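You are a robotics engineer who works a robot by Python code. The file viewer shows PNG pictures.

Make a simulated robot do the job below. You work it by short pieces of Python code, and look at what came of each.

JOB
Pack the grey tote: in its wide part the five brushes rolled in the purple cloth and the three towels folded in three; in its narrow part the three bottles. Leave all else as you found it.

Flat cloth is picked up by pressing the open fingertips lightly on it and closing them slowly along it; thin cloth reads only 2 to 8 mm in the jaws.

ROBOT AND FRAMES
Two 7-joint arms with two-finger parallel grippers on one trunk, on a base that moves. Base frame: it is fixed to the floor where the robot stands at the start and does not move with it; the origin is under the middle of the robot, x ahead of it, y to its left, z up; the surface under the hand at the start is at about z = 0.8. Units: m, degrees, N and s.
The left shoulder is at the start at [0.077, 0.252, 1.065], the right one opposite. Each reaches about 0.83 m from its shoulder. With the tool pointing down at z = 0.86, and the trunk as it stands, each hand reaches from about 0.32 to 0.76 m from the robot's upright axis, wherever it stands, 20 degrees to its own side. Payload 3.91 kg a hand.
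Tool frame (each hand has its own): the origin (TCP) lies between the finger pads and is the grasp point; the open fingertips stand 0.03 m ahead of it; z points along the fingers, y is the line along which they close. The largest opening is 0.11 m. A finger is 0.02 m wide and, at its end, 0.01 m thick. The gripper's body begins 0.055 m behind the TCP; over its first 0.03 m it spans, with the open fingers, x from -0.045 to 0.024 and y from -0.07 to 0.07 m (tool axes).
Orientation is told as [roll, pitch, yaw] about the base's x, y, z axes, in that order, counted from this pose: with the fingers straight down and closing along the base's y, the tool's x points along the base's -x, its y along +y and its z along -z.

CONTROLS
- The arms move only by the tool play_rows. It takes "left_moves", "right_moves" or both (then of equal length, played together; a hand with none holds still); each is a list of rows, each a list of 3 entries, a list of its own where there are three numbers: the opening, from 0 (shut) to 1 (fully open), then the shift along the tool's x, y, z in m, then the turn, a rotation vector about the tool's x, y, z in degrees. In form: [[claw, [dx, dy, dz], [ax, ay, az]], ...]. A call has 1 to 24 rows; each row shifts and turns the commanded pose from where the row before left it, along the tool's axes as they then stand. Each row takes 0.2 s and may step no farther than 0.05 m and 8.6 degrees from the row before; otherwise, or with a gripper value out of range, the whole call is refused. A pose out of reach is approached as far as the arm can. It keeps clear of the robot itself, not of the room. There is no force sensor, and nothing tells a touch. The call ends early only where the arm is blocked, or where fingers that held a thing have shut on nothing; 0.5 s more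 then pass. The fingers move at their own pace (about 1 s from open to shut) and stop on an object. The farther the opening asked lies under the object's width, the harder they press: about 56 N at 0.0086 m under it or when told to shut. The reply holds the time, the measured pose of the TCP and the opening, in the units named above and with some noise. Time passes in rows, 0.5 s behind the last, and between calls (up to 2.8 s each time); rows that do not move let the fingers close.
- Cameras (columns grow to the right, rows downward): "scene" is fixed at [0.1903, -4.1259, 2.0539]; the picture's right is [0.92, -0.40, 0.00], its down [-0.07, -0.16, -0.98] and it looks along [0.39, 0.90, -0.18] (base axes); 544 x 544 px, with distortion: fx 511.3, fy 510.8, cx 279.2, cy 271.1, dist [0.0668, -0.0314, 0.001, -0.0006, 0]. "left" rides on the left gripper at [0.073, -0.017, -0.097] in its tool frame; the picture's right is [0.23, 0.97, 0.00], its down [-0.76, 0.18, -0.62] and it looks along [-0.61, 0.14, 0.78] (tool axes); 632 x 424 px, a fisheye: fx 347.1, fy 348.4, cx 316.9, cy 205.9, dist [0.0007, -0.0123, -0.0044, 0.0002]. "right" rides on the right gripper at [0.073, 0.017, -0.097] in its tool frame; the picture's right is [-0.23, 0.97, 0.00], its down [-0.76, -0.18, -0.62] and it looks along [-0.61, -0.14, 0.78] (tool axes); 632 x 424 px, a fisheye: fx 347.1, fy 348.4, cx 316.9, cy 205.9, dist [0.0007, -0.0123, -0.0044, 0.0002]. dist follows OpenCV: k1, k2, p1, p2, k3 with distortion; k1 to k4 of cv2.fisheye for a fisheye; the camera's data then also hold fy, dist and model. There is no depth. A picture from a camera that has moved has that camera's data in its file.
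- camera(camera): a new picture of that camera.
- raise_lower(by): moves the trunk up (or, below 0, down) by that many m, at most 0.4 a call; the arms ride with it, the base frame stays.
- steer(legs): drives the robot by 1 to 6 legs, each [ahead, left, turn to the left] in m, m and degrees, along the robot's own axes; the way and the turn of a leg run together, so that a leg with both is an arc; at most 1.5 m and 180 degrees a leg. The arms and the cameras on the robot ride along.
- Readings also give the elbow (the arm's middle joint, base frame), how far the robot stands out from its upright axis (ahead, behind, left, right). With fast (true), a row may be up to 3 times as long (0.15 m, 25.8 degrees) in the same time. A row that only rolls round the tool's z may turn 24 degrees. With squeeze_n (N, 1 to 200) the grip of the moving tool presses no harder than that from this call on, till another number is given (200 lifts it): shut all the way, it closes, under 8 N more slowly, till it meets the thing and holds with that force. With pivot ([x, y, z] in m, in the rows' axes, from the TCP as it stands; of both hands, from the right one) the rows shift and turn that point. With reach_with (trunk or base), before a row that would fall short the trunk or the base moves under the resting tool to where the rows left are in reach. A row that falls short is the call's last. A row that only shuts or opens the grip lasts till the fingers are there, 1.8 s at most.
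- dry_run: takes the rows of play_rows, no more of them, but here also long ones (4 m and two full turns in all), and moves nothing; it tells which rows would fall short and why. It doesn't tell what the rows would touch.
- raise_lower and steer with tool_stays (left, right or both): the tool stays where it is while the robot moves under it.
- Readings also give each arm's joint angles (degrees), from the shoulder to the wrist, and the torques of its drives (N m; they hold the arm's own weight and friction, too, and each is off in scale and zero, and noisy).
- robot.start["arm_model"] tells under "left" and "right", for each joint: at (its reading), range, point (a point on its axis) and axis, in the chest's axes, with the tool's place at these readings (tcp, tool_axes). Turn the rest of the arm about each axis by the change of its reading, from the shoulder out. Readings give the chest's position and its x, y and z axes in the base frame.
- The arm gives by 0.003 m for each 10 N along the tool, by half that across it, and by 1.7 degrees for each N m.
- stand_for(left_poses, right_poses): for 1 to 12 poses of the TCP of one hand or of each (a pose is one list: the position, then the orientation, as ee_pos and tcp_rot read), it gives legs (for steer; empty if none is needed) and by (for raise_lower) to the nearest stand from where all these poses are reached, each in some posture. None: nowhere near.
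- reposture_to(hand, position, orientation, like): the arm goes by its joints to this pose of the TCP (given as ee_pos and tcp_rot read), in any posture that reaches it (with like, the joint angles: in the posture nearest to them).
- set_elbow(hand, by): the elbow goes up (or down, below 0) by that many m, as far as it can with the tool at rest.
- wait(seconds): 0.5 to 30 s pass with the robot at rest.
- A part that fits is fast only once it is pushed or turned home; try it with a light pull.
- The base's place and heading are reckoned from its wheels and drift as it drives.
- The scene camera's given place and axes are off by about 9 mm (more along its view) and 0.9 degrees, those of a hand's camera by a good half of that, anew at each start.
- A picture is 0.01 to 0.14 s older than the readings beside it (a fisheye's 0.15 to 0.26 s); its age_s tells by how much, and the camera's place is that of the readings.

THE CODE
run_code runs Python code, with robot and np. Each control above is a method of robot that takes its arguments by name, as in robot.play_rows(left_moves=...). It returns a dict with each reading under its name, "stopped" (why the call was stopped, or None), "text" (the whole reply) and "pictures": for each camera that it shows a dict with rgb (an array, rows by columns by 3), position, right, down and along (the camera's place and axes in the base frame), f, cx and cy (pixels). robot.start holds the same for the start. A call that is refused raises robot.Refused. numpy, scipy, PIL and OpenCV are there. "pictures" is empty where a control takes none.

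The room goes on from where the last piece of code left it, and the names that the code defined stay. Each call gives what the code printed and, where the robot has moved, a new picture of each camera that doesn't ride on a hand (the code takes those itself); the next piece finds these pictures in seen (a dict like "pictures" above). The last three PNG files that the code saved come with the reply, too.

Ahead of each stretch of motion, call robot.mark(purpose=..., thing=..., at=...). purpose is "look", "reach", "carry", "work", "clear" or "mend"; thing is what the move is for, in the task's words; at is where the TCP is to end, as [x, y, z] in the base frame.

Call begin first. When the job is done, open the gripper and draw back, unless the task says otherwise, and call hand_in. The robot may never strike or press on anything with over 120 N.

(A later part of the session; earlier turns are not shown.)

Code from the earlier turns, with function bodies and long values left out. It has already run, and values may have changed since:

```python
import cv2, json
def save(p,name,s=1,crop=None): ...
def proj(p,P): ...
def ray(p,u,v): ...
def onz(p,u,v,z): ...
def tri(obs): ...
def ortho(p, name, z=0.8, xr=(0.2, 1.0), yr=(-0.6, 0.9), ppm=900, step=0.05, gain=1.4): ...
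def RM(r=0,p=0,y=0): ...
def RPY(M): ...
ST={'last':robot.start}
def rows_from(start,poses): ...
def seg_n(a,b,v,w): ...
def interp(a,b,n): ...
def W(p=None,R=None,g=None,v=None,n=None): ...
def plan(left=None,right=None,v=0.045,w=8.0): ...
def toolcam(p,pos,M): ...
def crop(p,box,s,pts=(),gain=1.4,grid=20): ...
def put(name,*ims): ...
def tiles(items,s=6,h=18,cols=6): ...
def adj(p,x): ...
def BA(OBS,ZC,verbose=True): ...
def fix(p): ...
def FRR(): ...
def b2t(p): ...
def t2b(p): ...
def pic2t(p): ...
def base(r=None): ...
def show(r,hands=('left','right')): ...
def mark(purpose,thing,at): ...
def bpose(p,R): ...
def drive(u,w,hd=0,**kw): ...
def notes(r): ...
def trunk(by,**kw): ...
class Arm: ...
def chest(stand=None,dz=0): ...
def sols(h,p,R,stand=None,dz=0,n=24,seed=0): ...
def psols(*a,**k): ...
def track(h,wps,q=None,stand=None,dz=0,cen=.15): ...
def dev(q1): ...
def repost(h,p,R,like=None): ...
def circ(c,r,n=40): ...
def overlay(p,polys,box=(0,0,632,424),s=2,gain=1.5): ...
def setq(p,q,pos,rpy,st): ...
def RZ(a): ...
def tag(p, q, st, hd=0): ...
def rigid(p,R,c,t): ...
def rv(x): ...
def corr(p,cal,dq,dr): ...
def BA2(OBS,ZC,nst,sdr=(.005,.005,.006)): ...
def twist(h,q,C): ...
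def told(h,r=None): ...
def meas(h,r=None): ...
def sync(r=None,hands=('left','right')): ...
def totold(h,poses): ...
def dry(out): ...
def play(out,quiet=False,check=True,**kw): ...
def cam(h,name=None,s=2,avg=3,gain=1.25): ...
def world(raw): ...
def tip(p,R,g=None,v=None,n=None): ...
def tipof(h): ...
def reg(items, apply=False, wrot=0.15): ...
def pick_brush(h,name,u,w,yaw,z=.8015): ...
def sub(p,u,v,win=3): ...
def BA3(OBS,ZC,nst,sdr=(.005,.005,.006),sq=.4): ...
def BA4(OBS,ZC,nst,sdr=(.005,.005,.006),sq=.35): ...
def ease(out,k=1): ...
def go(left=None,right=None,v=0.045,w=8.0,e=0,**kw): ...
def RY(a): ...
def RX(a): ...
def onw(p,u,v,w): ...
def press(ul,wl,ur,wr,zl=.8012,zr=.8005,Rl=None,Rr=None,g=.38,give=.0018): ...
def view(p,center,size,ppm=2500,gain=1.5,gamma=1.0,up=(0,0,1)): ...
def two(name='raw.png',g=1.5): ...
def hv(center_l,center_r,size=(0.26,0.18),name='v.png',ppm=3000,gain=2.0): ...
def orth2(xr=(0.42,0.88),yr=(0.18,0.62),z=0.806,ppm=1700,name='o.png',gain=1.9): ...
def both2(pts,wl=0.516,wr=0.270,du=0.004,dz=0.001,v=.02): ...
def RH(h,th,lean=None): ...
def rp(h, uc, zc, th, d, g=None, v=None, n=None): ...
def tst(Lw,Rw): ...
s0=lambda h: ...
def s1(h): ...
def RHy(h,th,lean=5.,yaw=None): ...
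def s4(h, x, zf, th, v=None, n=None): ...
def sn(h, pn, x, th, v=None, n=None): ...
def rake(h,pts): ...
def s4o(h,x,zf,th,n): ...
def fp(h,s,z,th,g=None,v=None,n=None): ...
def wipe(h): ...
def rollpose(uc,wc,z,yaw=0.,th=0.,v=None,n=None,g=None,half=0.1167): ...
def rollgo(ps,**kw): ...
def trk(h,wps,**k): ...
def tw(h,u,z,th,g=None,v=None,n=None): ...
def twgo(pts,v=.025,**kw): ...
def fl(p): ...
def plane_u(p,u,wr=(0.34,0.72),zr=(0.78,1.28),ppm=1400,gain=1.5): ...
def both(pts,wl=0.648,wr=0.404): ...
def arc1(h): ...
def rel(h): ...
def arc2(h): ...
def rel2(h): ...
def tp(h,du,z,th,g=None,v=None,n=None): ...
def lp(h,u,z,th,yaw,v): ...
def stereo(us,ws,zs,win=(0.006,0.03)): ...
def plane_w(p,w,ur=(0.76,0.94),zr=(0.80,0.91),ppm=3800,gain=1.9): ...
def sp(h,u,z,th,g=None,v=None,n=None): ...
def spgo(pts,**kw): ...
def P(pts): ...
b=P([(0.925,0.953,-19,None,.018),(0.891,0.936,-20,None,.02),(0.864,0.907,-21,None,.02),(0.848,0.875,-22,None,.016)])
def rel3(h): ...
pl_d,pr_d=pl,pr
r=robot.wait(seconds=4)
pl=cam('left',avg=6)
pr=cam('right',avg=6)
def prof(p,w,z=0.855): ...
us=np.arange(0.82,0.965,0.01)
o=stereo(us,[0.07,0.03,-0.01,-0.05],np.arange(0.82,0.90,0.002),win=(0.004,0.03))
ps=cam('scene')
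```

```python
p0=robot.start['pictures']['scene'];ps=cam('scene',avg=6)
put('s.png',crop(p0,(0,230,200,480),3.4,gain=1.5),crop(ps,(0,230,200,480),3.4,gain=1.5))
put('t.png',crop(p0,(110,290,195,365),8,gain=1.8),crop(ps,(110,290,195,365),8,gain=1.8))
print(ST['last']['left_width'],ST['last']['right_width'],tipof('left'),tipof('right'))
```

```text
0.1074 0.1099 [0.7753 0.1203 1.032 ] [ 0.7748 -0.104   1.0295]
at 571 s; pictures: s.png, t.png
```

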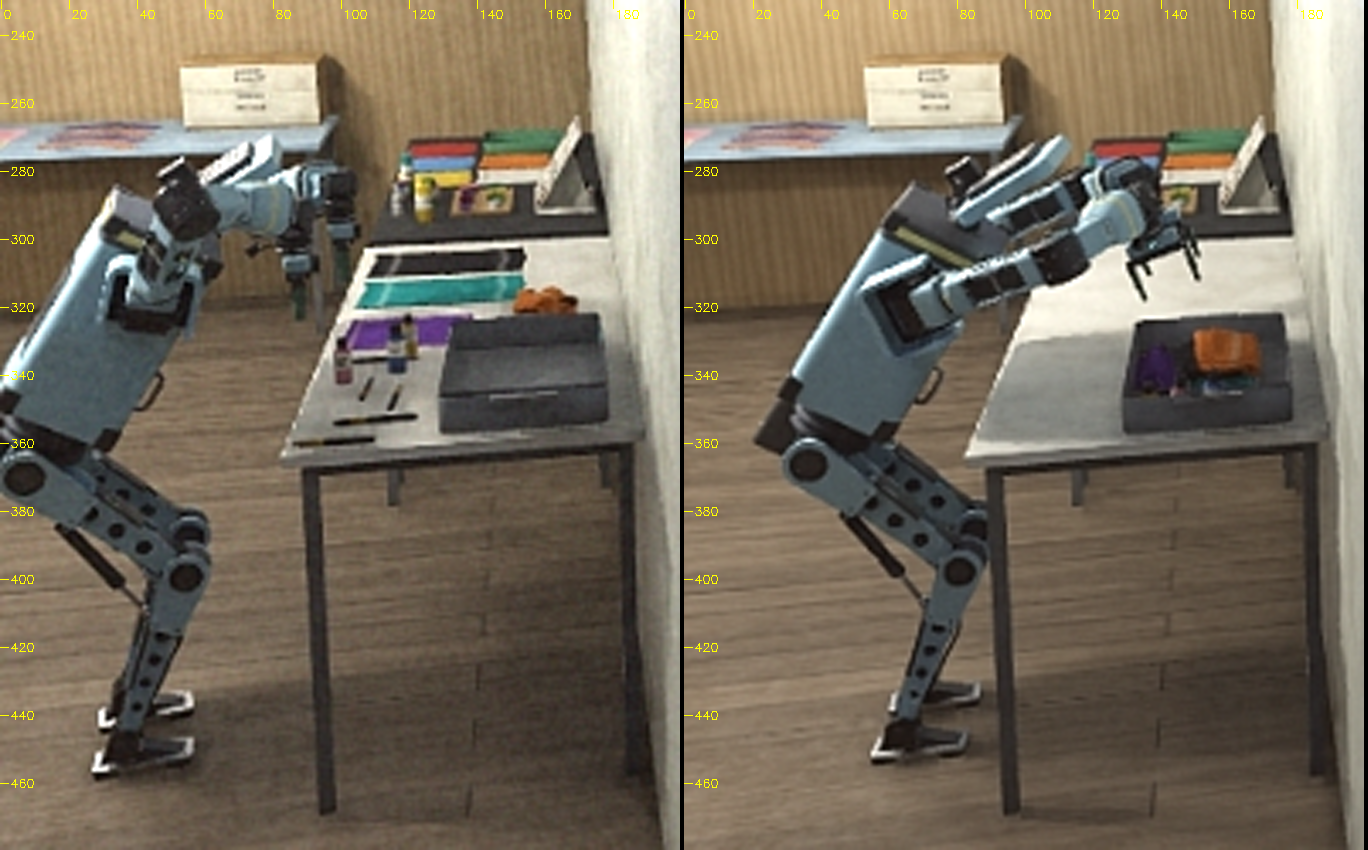

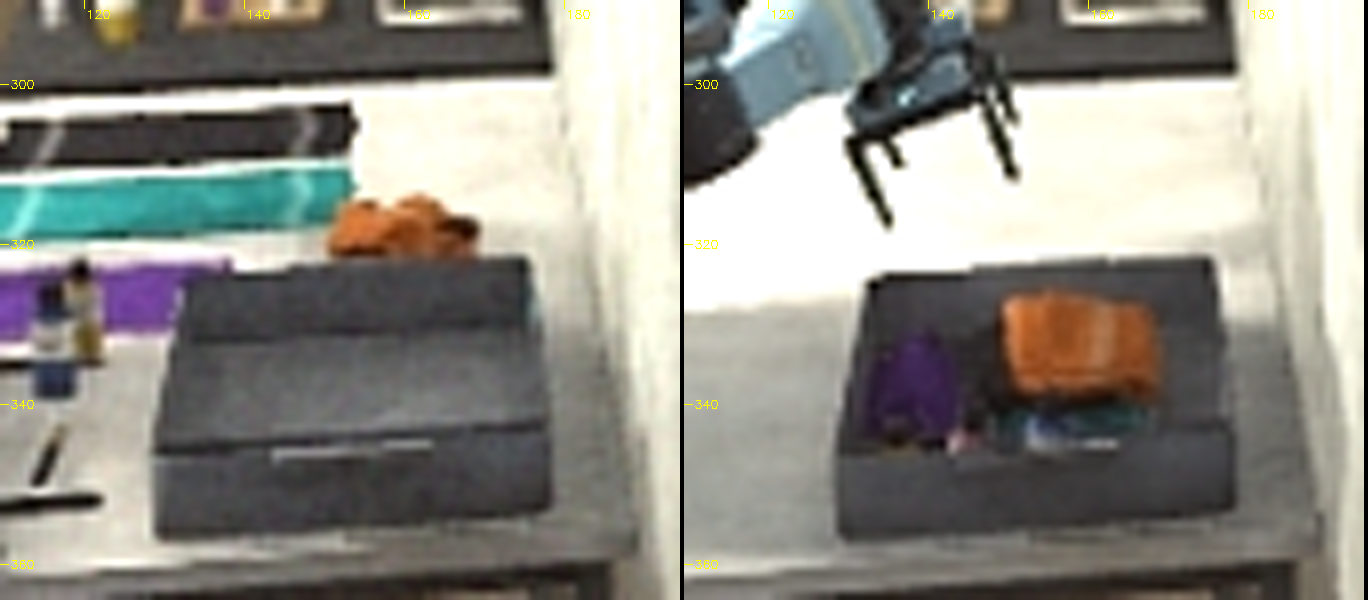

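Request:
hand_in()

```text
Handed in.
```

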